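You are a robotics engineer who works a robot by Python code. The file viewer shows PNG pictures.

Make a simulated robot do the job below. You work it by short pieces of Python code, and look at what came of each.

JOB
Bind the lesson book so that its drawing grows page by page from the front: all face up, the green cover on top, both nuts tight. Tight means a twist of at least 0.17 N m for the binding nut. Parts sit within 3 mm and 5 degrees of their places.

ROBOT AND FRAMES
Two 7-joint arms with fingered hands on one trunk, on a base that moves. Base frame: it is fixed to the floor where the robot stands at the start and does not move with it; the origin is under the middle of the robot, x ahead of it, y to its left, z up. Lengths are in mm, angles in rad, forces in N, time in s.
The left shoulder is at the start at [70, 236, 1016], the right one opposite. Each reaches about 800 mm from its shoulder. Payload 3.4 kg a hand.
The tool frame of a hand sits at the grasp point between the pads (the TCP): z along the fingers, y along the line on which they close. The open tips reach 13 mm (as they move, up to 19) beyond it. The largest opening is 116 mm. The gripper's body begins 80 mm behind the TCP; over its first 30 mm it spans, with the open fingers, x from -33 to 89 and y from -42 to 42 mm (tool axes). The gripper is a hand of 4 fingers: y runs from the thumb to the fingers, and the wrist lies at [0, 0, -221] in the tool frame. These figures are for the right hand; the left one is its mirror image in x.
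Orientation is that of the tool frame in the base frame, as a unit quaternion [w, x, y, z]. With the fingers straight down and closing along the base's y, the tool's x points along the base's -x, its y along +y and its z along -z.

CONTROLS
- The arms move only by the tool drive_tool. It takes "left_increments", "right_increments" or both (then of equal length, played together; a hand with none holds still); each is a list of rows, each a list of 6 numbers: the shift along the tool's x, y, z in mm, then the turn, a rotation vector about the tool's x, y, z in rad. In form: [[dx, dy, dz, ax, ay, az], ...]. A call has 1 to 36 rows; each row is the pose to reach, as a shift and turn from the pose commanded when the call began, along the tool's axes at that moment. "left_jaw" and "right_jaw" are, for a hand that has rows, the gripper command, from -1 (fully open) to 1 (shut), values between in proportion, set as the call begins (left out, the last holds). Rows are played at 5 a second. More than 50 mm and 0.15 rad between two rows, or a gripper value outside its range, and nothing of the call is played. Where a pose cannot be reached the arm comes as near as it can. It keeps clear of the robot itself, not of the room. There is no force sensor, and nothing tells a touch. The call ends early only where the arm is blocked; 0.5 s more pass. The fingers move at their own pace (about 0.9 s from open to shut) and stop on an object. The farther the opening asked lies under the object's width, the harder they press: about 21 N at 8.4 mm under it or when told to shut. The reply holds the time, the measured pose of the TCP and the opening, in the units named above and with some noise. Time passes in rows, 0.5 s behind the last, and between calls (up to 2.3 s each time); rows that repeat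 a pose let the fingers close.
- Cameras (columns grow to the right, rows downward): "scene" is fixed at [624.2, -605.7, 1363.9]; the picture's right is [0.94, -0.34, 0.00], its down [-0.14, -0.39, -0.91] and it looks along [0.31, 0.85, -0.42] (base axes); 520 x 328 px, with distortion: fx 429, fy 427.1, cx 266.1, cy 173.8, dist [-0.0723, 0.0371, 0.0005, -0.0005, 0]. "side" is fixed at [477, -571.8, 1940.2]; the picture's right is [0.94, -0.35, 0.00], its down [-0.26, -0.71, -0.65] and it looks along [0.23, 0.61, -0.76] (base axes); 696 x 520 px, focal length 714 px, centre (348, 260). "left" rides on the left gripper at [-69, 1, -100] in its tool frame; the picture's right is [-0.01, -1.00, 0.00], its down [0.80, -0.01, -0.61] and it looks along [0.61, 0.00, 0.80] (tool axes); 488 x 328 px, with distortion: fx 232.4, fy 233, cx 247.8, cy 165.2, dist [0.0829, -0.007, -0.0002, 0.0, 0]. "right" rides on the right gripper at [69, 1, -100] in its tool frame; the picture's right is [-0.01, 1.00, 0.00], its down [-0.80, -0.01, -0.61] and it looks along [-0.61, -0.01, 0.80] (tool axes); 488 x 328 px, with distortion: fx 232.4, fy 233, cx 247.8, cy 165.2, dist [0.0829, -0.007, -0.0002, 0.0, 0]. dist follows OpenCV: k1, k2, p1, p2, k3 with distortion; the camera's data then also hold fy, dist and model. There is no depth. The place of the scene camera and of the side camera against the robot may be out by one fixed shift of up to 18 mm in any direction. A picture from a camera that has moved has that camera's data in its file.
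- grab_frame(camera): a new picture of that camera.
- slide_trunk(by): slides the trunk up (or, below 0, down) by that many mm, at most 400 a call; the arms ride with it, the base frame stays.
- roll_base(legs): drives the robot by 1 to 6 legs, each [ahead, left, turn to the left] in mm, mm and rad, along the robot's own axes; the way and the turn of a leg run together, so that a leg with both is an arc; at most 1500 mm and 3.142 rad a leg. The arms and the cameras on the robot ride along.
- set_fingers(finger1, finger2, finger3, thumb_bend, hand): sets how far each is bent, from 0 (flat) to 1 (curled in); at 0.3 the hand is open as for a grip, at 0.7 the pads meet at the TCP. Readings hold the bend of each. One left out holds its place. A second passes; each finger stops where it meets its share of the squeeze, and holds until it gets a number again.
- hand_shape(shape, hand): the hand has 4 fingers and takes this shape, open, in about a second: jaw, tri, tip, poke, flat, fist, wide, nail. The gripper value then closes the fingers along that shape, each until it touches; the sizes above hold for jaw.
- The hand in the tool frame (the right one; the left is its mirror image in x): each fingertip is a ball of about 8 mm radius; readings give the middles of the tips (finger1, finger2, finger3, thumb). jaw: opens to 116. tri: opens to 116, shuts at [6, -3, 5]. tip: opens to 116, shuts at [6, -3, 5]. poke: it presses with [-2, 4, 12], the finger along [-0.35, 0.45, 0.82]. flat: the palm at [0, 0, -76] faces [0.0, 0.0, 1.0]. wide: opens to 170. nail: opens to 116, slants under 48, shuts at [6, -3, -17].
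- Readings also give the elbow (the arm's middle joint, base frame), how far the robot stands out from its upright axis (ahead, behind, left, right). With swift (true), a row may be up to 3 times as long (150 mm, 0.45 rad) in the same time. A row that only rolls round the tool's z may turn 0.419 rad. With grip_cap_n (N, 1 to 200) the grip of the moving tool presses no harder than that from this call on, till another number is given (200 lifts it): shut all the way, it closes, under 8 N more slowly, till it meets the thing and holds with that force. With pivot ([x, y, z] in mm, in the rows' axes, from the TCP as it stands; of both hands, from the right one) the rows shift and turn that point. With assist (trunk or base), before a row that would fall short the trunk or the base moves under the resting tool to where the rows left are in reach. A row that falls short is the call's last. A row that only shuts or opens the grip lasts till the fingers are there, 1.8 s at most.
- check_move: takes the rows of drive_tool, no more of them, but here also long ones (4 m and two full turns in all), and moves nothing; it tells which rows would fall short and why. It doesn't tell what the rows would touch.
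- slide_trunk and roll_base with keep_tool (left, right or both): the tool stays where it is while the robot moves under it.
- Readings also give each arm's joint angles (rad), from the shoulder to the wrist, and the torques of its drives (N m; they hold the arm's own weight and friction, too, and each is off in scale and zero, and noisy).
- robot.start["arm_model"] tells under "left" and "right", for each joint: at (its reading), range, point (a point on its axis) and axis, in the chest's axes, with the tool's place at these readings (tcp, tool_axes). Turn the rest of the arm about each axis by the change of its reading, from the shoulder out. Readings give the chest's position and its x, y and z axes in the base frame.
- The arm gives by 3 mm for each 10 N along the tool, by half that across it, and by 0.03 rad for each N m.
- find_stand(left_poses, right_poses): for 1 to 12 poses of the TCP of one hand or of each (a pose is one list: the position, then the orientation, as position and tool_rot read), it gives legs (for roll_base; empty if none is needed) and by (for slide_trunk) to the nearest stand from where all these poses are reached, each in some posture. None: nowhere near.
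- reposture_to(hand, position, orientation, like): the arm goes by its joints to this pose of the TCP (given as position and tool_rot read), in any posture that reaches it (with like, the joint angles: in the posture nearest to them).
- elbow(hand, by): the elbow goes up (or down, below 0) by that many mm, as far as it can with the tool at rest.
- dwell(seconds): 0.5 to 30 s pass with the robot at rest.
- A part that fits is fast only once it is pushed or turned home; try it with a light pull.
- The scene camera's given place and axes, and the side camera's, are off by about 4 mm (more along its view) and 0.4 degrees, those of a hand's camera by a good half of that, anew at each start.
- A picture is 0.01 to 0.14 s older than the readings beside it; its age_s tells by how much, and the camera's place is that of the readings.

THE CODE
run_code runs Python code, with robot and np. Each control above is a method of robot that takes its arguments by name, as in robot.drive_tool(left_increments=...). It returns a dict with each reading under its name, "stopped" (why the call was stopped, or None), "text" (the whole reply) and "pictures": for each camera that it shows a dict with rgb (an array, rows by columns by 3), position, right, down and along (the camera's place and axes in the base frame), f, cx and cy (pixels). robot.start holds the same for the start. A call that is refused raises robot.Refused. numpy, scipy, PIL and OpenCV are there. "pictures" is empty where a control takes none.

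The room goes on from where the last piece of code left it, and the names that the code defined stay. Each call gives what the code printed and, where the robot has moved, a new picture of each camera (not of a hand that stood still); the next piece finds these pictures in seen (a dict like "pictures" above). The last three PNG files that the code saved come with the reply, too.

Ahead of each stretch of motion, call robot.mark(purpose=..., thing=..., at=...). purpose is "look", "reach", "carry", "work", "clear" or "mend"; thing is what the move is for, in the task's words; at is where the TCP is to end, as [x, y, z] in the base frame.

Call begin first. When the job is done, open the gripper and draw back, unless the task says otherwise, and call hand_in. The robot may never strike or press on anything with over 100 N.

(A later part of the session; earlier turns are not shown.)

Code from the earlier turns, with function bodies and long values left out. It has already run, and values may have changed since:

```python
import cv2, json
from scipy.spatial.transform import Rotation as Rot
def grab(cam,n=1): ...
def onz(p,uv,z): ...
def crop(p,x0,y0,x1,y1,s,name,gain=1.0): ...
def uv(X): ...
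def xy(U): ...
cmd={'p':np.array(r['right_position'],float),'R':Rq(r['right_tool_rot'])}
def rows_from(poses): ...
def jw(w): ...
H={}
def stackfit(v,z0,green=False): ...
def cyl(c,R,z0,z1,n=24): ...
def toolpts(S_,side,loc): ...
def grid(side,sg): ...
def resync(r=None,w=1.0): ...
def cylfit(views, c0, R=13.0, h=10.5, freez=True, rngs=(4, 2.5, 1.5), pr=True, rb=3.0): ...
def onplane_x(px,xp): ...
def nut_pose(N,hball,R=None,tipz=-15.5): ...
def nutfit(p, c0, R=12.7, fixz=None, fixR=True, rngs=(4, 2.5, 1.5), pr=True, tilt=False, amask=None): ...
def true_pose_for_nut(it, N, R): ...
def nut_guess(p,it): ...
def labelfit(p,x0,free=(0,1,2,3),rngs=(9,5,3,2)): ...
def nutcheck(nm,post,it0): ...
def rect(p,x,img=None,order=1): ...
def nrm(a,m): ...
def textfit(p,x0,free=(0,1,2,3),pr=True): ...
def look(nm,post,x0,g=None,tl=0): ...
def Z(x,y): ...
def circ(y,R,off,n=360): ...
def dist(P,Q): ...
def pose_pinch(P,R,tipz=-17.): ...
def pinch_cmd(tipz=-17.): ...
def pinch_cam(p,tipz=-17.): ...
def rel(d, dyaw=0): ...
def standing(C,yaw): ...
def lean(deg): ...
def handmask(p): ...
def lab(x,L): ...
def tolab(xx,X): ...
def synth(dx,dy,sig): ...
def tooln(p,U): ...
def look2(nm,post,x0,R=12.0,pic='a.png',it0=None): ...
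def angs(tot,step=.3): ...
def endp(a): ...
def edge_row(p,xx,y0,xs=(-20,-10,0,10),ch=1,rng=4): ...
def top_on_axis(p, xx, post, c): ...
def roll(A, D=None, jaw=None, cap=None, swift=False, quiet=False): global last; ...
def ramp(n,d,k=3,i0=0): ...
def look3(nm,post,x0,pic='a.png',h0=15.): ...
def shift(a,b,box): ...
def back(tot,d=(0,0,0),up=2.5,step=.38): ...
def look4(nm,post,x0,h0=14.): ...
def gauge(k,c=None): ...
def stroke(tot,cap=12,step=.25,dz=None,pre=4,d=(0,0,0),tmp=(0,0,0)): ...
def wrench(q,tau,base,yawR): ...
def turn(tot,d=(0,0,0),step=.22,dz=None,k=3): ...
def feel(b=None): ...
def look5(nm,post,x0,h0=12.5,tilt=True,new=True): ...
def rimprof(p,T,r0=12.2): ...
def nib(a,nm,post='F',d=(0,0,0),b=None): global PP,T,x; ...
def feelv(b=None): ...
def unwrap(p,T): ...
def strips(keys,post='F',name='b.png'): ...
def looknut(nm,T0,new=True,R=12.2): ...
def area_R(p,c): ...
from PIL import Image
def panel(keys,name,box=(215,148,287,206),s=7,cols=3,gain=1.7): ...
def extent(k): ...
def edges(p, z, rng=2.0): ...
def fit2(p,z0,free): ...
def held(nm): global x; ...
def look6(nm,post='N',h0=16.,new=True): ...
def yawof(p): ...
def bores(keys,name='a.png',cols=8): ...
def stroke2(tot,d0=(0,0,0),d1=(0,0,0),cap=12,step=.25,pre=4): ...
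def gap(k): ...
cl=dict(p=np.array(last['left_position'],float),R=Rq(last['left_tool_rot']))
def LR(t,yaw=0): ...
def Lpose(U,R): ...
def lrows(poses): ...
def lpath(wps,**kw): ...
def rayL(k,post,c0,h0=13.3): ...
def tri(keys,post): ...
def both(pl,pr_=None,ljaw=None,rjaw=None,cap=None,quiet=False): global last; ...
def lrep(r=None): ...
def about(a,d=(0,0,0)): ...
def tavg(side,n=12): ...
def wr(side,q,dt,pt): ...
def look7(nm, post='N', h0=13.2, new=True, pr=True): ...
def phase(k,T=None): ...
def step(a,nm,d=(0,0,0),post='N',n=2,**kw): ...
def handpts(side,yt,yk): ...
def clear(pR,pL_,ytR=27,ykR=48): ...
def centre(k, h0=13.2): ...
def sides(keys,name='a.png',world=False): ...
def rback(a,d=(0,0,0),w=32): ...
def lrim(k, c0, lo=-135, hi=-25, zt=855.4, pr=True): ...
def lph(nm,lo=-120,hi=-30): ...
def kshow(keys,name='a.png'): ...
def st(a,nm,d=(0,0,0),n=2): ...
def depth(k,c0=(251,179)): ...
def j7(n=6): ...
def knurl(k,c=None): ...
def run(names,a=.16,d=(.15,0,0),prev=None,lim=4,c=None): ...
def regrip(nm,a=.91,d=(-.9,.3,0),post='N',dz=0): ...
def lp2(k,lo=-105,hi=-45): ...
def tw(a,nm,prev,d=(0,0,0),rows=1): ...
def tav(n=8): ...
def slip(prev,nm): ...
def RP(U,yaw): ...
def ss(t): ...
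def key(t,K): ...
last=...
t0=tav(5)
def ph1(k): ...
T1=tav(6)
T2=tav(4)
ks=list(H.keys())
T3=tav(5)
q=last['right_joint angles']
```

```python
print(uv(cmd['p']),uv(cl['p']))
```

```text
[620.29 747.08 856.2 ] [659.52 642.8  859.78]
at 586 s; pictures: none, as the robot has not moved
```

```python
U0=uv(cmd['p']);R0=cmd['R'].copy()
# stage 1: both rise together
pr1=[(xy(U0+[d*.08,d*.05,d]),R0) for d in (6,20,42)]
pl1=[(cl['p']+xy([-d*.25,-d*.1,d]),cl['R']) for d in (8,24,48)]
for a,b in zip(pr1,pl1):print(clear(a,b))
# stage 2
n=6;w=np.array([.9,1,1,1,.9,.5]);f=np.cumsum(w)/w.sum()
RB=Rot.from_euler('z',np.radians(0)).as_matrix()@R0
pA=pr1[-1][0];pB=xy([660,735,975.])
pr2=[(pA+(pB-pA)*np.array([t**1.4,t**1.4,t]),R0) for t in f]
qA=pl1[-1][0];qB=Lpose([470,640,975],cl['R'])[0]
pl2=[(qA+(qB-qA)*np.array([t,t,t**.8]),cl['R']) for t in f]
for a,b in zip(pr2,pl2):print(clear(a,b),uv(a[0]).round(),uv(b[0]).round())
r=robot.check_move(left_increments=lrows(pl1+pl2),right_increments=rows_from(pr1+pr2));print(r['text'])
```

```text
(np.float64(37.3), array([-25.,  -5., -88.]), array([-25.,  37., -88.]))
(np.float64(39.6), array([-25., -16., -88.]), array([-25.,  37., -88.]))
(np.float64(43.1), array([-25.,  -5., -88.]), array([-19.,  34., -58.]))
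(np.float64(36.9), array([-19., -40., -64.]), array([-19.,  35., -39.])) [627. 748. 911.] [619. 639. 928.]
(np.float64(36.2), array([-19., -44., -52.]), array([-19.,  35., -39.])) [632. 746. 926.] [588. 640. 944.]
(np.float64(50.8), array([-19., -48., -39.]), array([-19.,  20., -18.])) [639. 743. 940.] [557. 641. 959.]
(np.float64(71.0), array([-19., -48., -39.]), array([-19.,   4.,   4.])) [647. 740. 955.] [525. 642. 972.]
(np.float64(95.2), array([-19., -48., -39.]), array([-19.,   4.,   4.])) [655. 737. 968.] [497. 643. 984.]
(np.float64(111.3), array([-19., -48., -39.]), array([-19.,   4.,   4.])) [660. 735. 975.] [482. 643. 990.]
every row is in reach
left fingertips at the last pose, as now bent (base frame): [[768.0, 295.0, 1000.0], [740.0, 303.0, 976.0], [736.0, 284.0, 975.0], [763.0, 275.0, 1000.0]]
right fingertips at the last pose, as now bent (base frame): [[980.0, 277.0, 969.0], [960.0, 244.0, 970.0], [917.0, 271.0, 969.0], [937.0, 303.0, 969.0]]
at 586 s; pictures: scene, side
```

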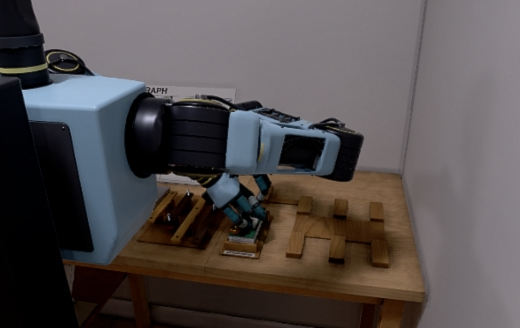

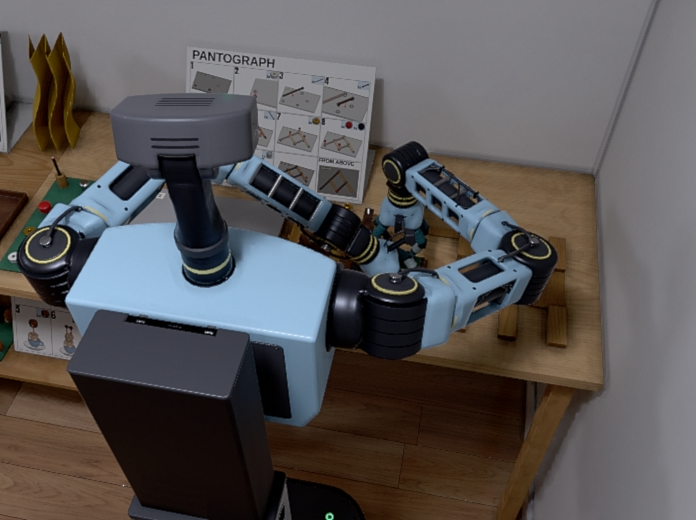

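```python
def clear2(pR,pL_,ytR,ykR,ytL,ykL):
    A=handpts('right',ytR,ykR);B=handpts('left',ytL,ykL)
    a=pR[0]+A[:,:3]@pR[1].T;b=pL_[0]+B[:,:3]@pL_[1].T
    return round((np.linalg.norm(a[:,None]-b[None],axis=2)-A[:,3][:,None]-B[:,3][None]).min(),1)
# keep the right hand further out and the left one nearer the robot, for room to open
pB=xy([690,745,975.]);pr2=[(pA+(pB-pA)*np.array([t,t,t]),R0) for t in f]
qB=Lpose([470,600,975],cl['R'])[0];pl2=[(qA+(qB-qA)*np.array([t,t,t**.8]),cl['R']) for t in f]
seq=[(pr1[-1],pl1[-1])]+list(zip(pr2,pl2))
cs=[clear2(a,b,min(25+14*(i+1),48),min(48+6*(i+1),58),min(10+14*(i+1),48),min(35+9*(i+1),58)) for i,(a,b) in enumerate(seq)];print(cs)
r=robot.check_move(left_increments=lrows(pl1+pl2),right_increments=rows_from(pr1+pr2));print(r['text'].split('\n')[0])
if min(cs)>12 and r['text'].startswith('every row'):
    robot.mark(purpose='clear',thing='lesson book',at=[float(v) for v in pr2[-1][0]])
    both(pl1,pr1);H['Q0']=grab('right',6)
    if last['stopped'] is None:
        both(pl2,pr2,ljaw=jw(80),rjaw=jw(80))
    H['Q1']=grab('right',12);H['Q1l']=grab('left',12)
    Image.fromarray(np.clip(H['Q1']['rgbf']*1.5,0,255).astype(np.uint8)).resize((1464,984),Image.BICUBIC).save('a.png')
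    Image.fromarray(np.clip(H['Q1l']['rgbf']*1.5,0,255).astype(np.uint8)).resize((1464,984),Image.BICUBIC).save('b.png')
```

```text
[np.float64(37.6), np.float64(25.8), np.float64(30.1), np.float64(51.4), np.float64(86.5), np.float64(122.6), np.float64(143.3)]
every row is in reach
t 587.8 stop None ["left joints allow a turn about the tool's z of: [1.571, -4.538]", "right joints allow a turn about the tool's z of: [0.524, -5.411]"] | uvz [621.06 750.32 898.3 ] err [-2.59  1.14  0.1 ] rerr [0.1  0.28 0.15] w 32.9 elbow [ 836.  532. 1107.]
    q [1.22, 0.833, -1.278, 1.74, 1.342, -1.635, 2.45] tau [10.33, 1.85, 4.8, 1.79, 0.19, 0.3, 0.25] chest z 1169.2
LEFT tcp [648.96 639.82 906.  ] err [ 1.44  1.81 -1.78] rerr [0.15 0.28 0.18] low tips [634.58 645.91 890.89] [640.99 627.05 889.73] elbow [ 240.  593. 1213.] 
    q [1.789, -0.129, -2.026, 1.648, -1.902, 0.478, -0.801] tau [10.14, 1.45, 6.43, -1.54, -0.24, -0.42, 0.04] [[-18.2, 10.0, 3.8], [19.0, 9.8, 3.9], [19.0, -10.1, 5.3], [-19.6, -9.3, 5.5]]
t 589.6 stop None ["left joints allow a turn about the tool's z of: [3.316, -4.189]", "right joints allow a turn about the tool's z of: [0.698, -5.236]"] | uvz [690.01 745.65 974.  ] err [ 0.01  0.65 -1.  ] rerr [0.1  0.28 0.15] w 80.5 elbow [ 870.  502. 1138.]
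    q [1.311, 1.007, -1.162, 1.772, 1.47, -1.777, 2.311] tau [10.26, 1.9, 4.64, 1.6, 0.14, 0.2, 0.24] chest z 1169.2
LEFT tcp [480.1  601.51 990.2 ] err [-1.42 -1.79 -0.08] rerr [0.09 0.14 0.15] low tips [454.69 644.9  973.74] [481.71 552.15 974.57] elbow [  63.  547. 1281.] 
    q [2.098, 0.527, -2.047, 2.327, -1.803, 0.508, -0.911] tau [9.07, 0.9, 5.83, -1.59, -0.21, -0.39, 0.0] [[-19.2, 48.1, 5.2], [20.1, 48.7, 4.8], [19.3, -47.9, 4.1], [-18.6, -48.3, 3.9]]
at 590 s; pictures: scene, right, left, side, a.png, b.png
```

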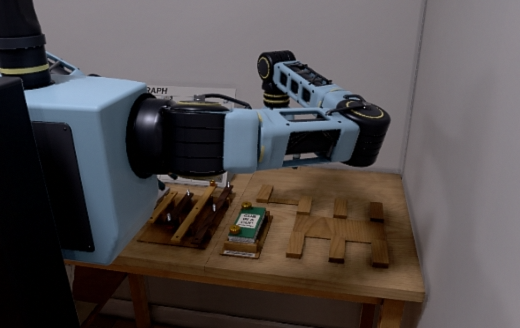

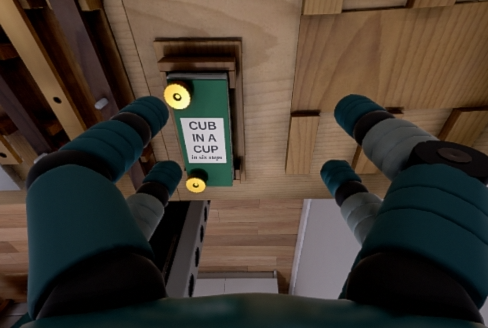

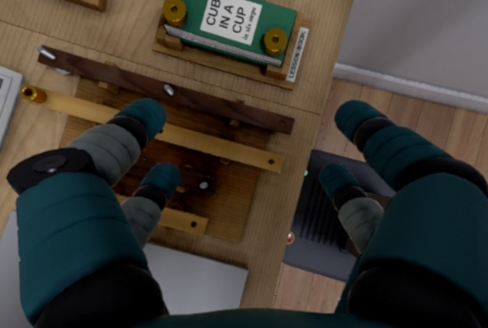

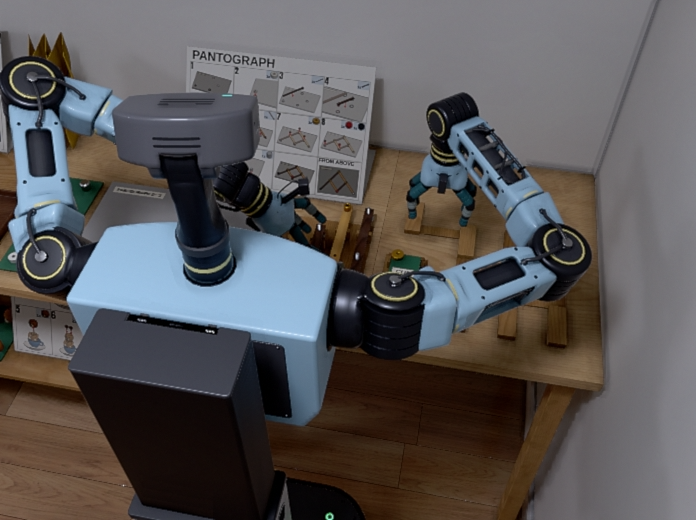

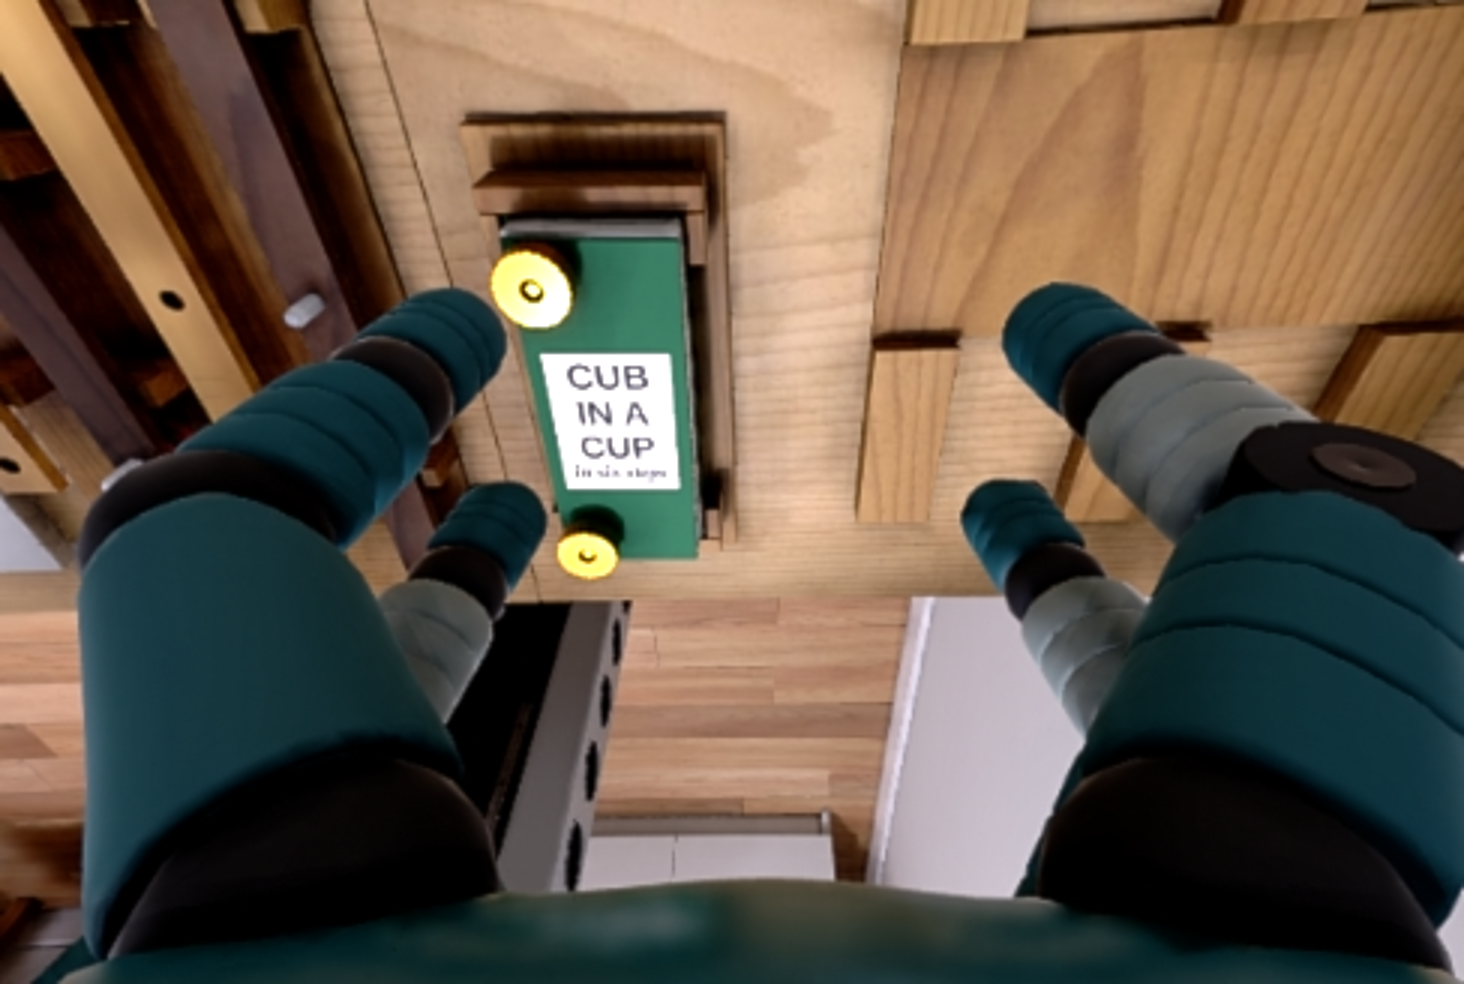

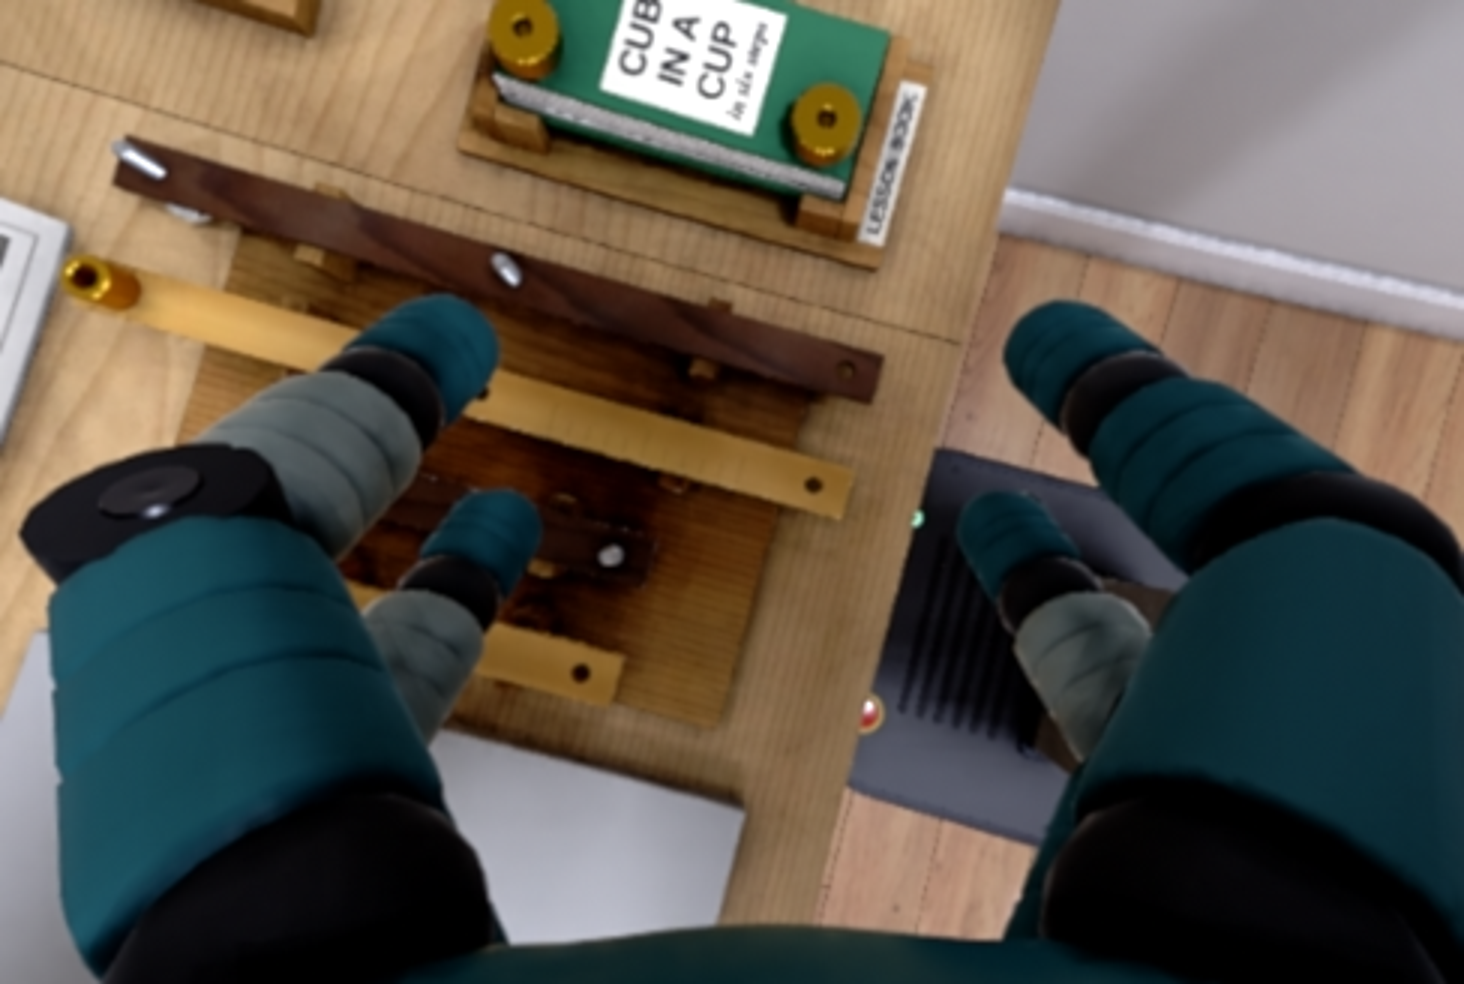

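```python
crop(H['Q1'],140,25,265,205,6,'a.png',1.3)
crop(H['Q1l'],140,0,325,100,7,'b.png',1.5)
def ray(p,c):
    a=onz(p,np.array([c],float),800.)[0];o=np.array(p['position'],float);d=a-o;return o,d/np.linalg.norm(d)
def tri2(rs):
    A=sum(np.eye(3)-np.outer(d,d) for o,d in rs);b=sum((np.eye(3)-np.outer(d,d))@o for o,d in rs);x=np.linalg.solve(A,b)
    return uv(x),[round(float(np.linalg.norm(np.cross(x-o,d))),2) for o,d in rs]
print('nut 1 top',tri2([ray(H['Q1'],(177,96)),ray(H['Q1l'],(174,8.7))]))
print('nut 2 top',tri2([ray(H['Q1'],(195.3,184.7)),ray(H['Q1l'],(275.3,39.5))]))
s=grab('scene',8);d=grab('side',8)
A=robot.start['pictures']
top=np.hstack([cv2.resize(A['side']['rgb'],(696,520)),d['rgb']])
bot=np.hstack([cv2.resize(A['scene']['rgb'][130:300,100:440],(696,348),interpolation=cv2.INTER_CUBIC),cv2.resize(s['rgb'][130:300,100:440],(696,348),interpolation=cv2.INTER_CUBIC)])
Image.fromarray(np.clip(np.vstack([top,bot])*1.25,0,255).astype(np.uint8)).save('c.png')
```

```text
Traceback (most recent call last):
  File "code2", line 25, in onz
    v=ray(p,uv); t=(z-p['position'][2])/v[:,2]; return p['position']+v*t[:,None]
  File "code271", line 4, in ray
    a=onz(p,np.array([c],float),800.)[0];o=np.array(p['position'],float);d=a-o;return o,d/np.linalg.norm(d)
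      ~~~^^^^^^^^^^^^^^^^^^^^^^^^^^^^
  File "code2", line 25, in onz
    v=ray(p,uv); t=(z-p['position'][2])/v[:,2]; return p['position']+v*t[:,None]
  File "code271", line 4, in ray
    a=onz(p,np.array([c],float),800.)[0];o=np.array(p['position'],float);d=a-o;return o,d/np.linalg.norm(d)
            ~~~~~~~~^^^^^^^^^^^
ValueError: setting an array element with a sequence. The requested array would exceed the maximum number of dimension of 64.
at 590 s; pictures: a.png, b.png
```

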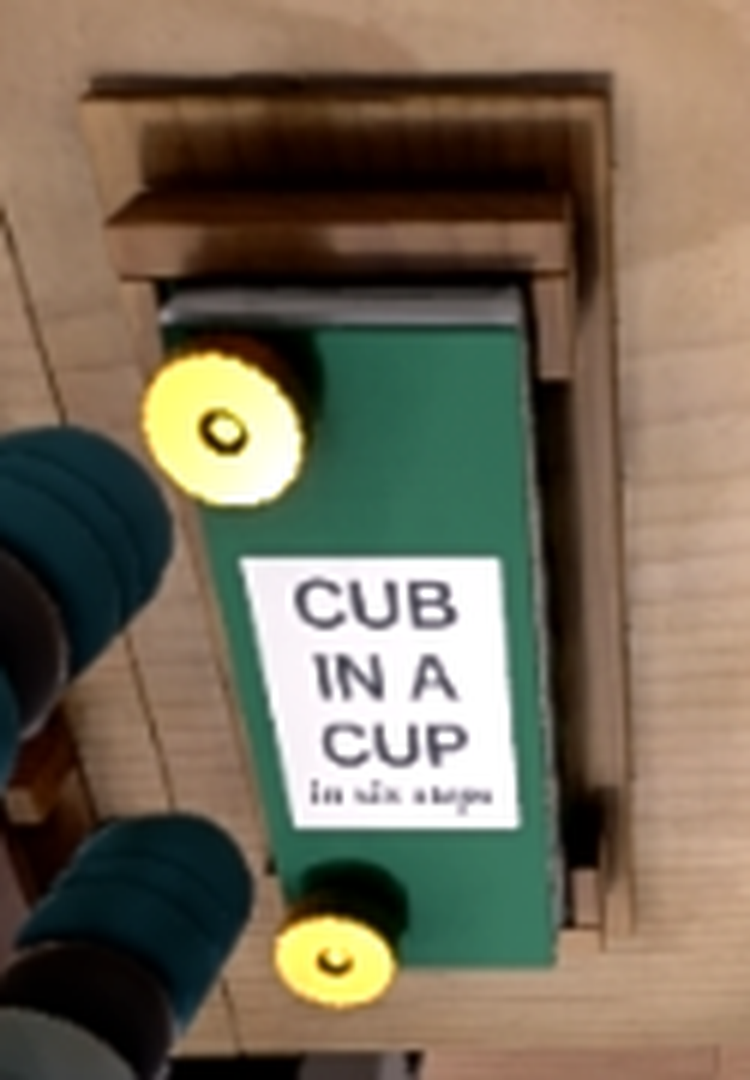

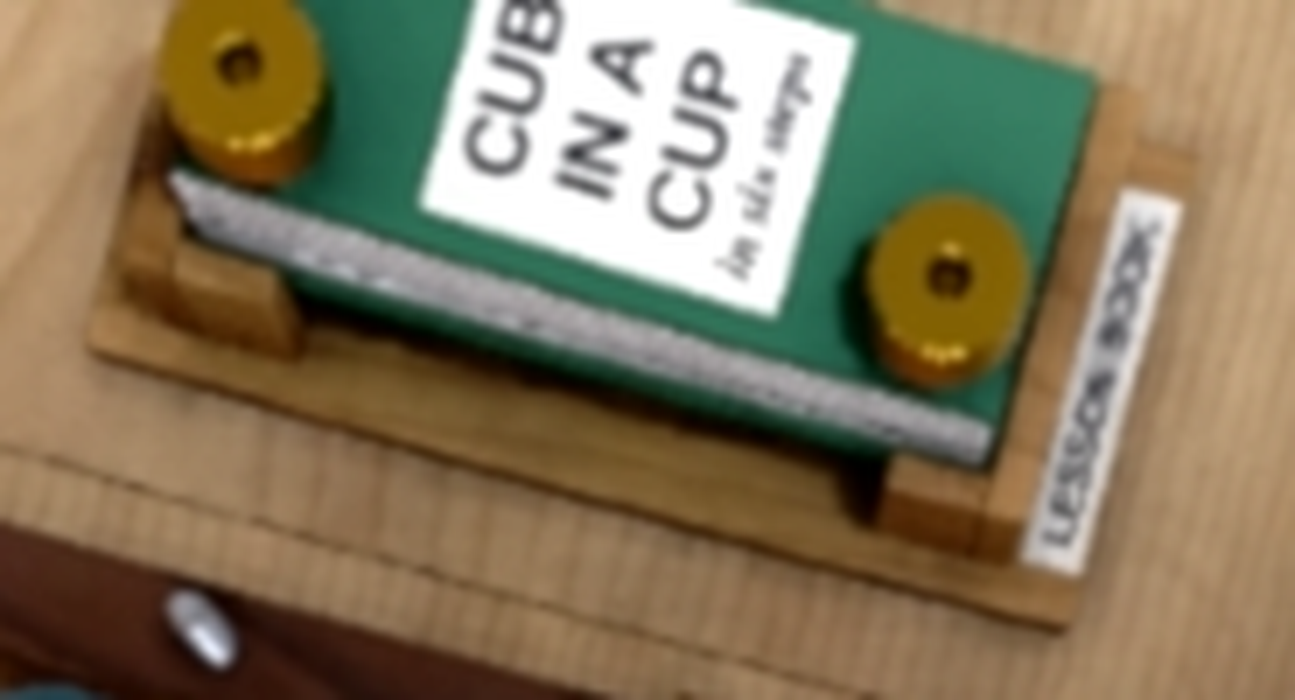

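```python
def ray(p,px):
    K=np.array([[232.4,0,247.8],[0,233,165.2],[0,0,1]]);n=cv2.undistortPoints(np.array(px,float).reshape(-1,1,2),K,np.array([0.0829,-0.007,-0.0002,0,0])).reshape(-1,2)
    v=n[:,:1]*np.array(p['right'])+n[:,1:]*np.array(p['down'])+np.array(p['along']);return v/np.linalg.norm(v,axis=1,keepdims=True)
def sight(p,c): return np.array(p['position'],float),ray(p,[c])[0]
def tri2(rs):
    A=sum(np.eye(3)-np.outer(d,d) for o,d in rs);b=sum((np.eye(3)-np.outer(d,d))@o for o,d in rs);x=np.linalg.solve(A,b)
    return uv(x),[round(float(np.linalg.norm(np.cross(x-o,d))),2) for o,d in rs]
R_=lambda x,y:(140+x/6-.5,25+y/6-.5);L_=lambda x,y:(140+x/7-.5,y/7-.5)
for nm,a,b in (('nut 1 top',(224,430),(240,62)),('nut 2 top',(335,960),(948,274)),('label far left',(241,558),(419,208)),('label near left',(294,828),(777,317)),('label near right',(520,828),(857,37)),('cover near right',(555,967),(1098,76))):
    print(nm,tri2([sight(H['Q1'],R_(*a)),sight(H['Q1l'],L_(*b))]))
s=grab('scene',8);d=grab('side',8)
A=robot.start['pictures']
top=np.hstack([cv2.resize(A['side']['rgb'],(696,520)),d['rgb']])
bot=np.hstack([cv2.resize(A['scene']['rgb'][130:300,100:440],(696,348),interpolation=cv2.INTER_CUBIC),cv2.resize(s['rgb'][130:300,100:440],(696,348),interpolation=cv2.INTER_CUBIC)])
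Image.fromarray(np.clip(np.vstack([top,bot])*1.25,0,255).astype(np.uint8)).save('c.png')
```

```text
nut 1 top (array([621.47, 729.24, 854.01]), [0.82, 0.82])
nut 2 top (array([622.76, 614.7 , 854.31]), [0.88, 0.88])
label far left (array([615.7 , 701.28, 841.62]), [0.46, 0.46])
label near left (array([615.65, 640.36, 841.91]), [0.87, 0.87])
label near right (array([662.4 , 640.44, 841.94]), [0.68, 0.68])
cover near right (array([667.84, 600.8 , 841.31]), [0.65, 0.65])
at 590 s; pictures: c.png
```

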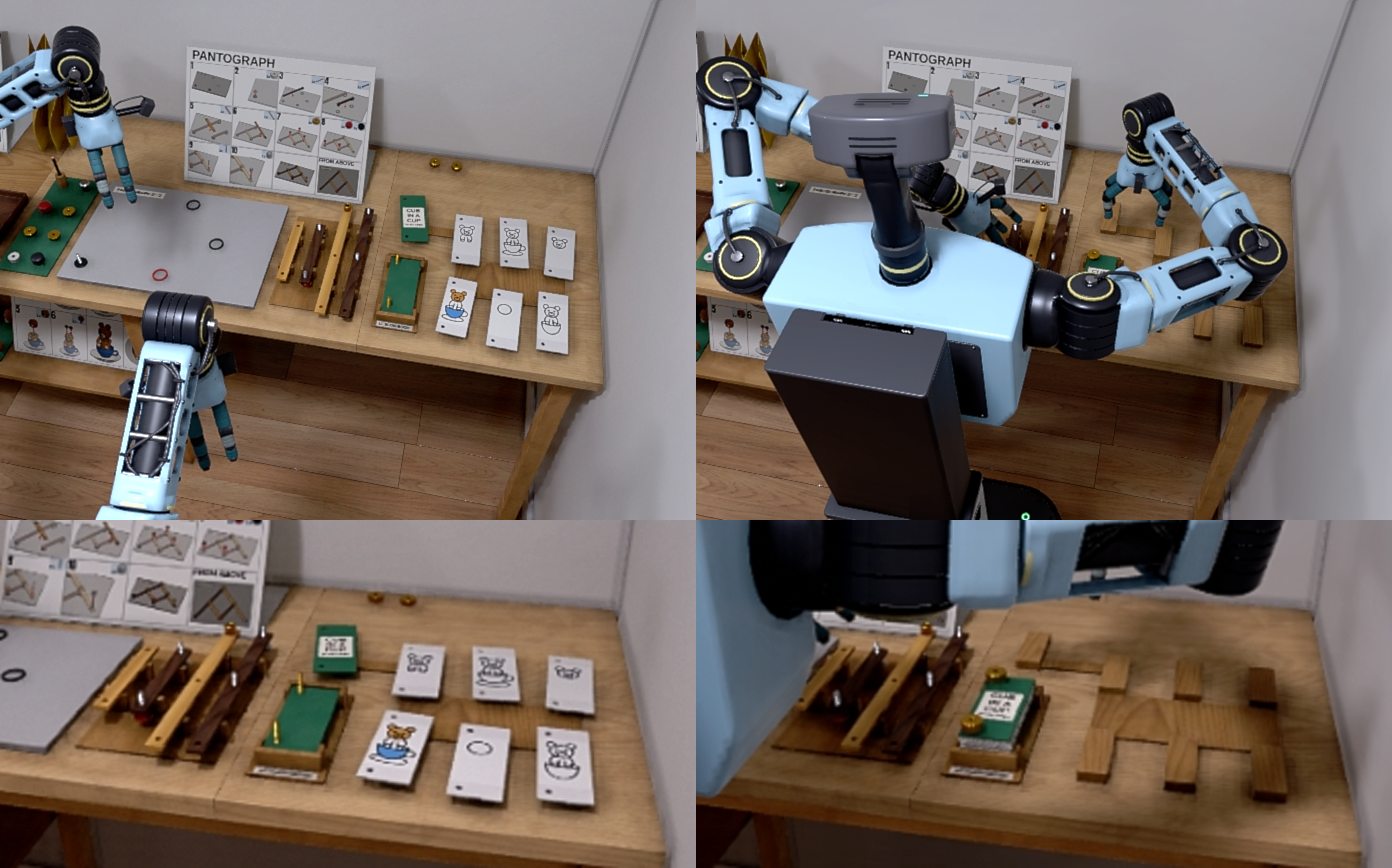

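Request:
hand_in()

```text
Handed in.
```

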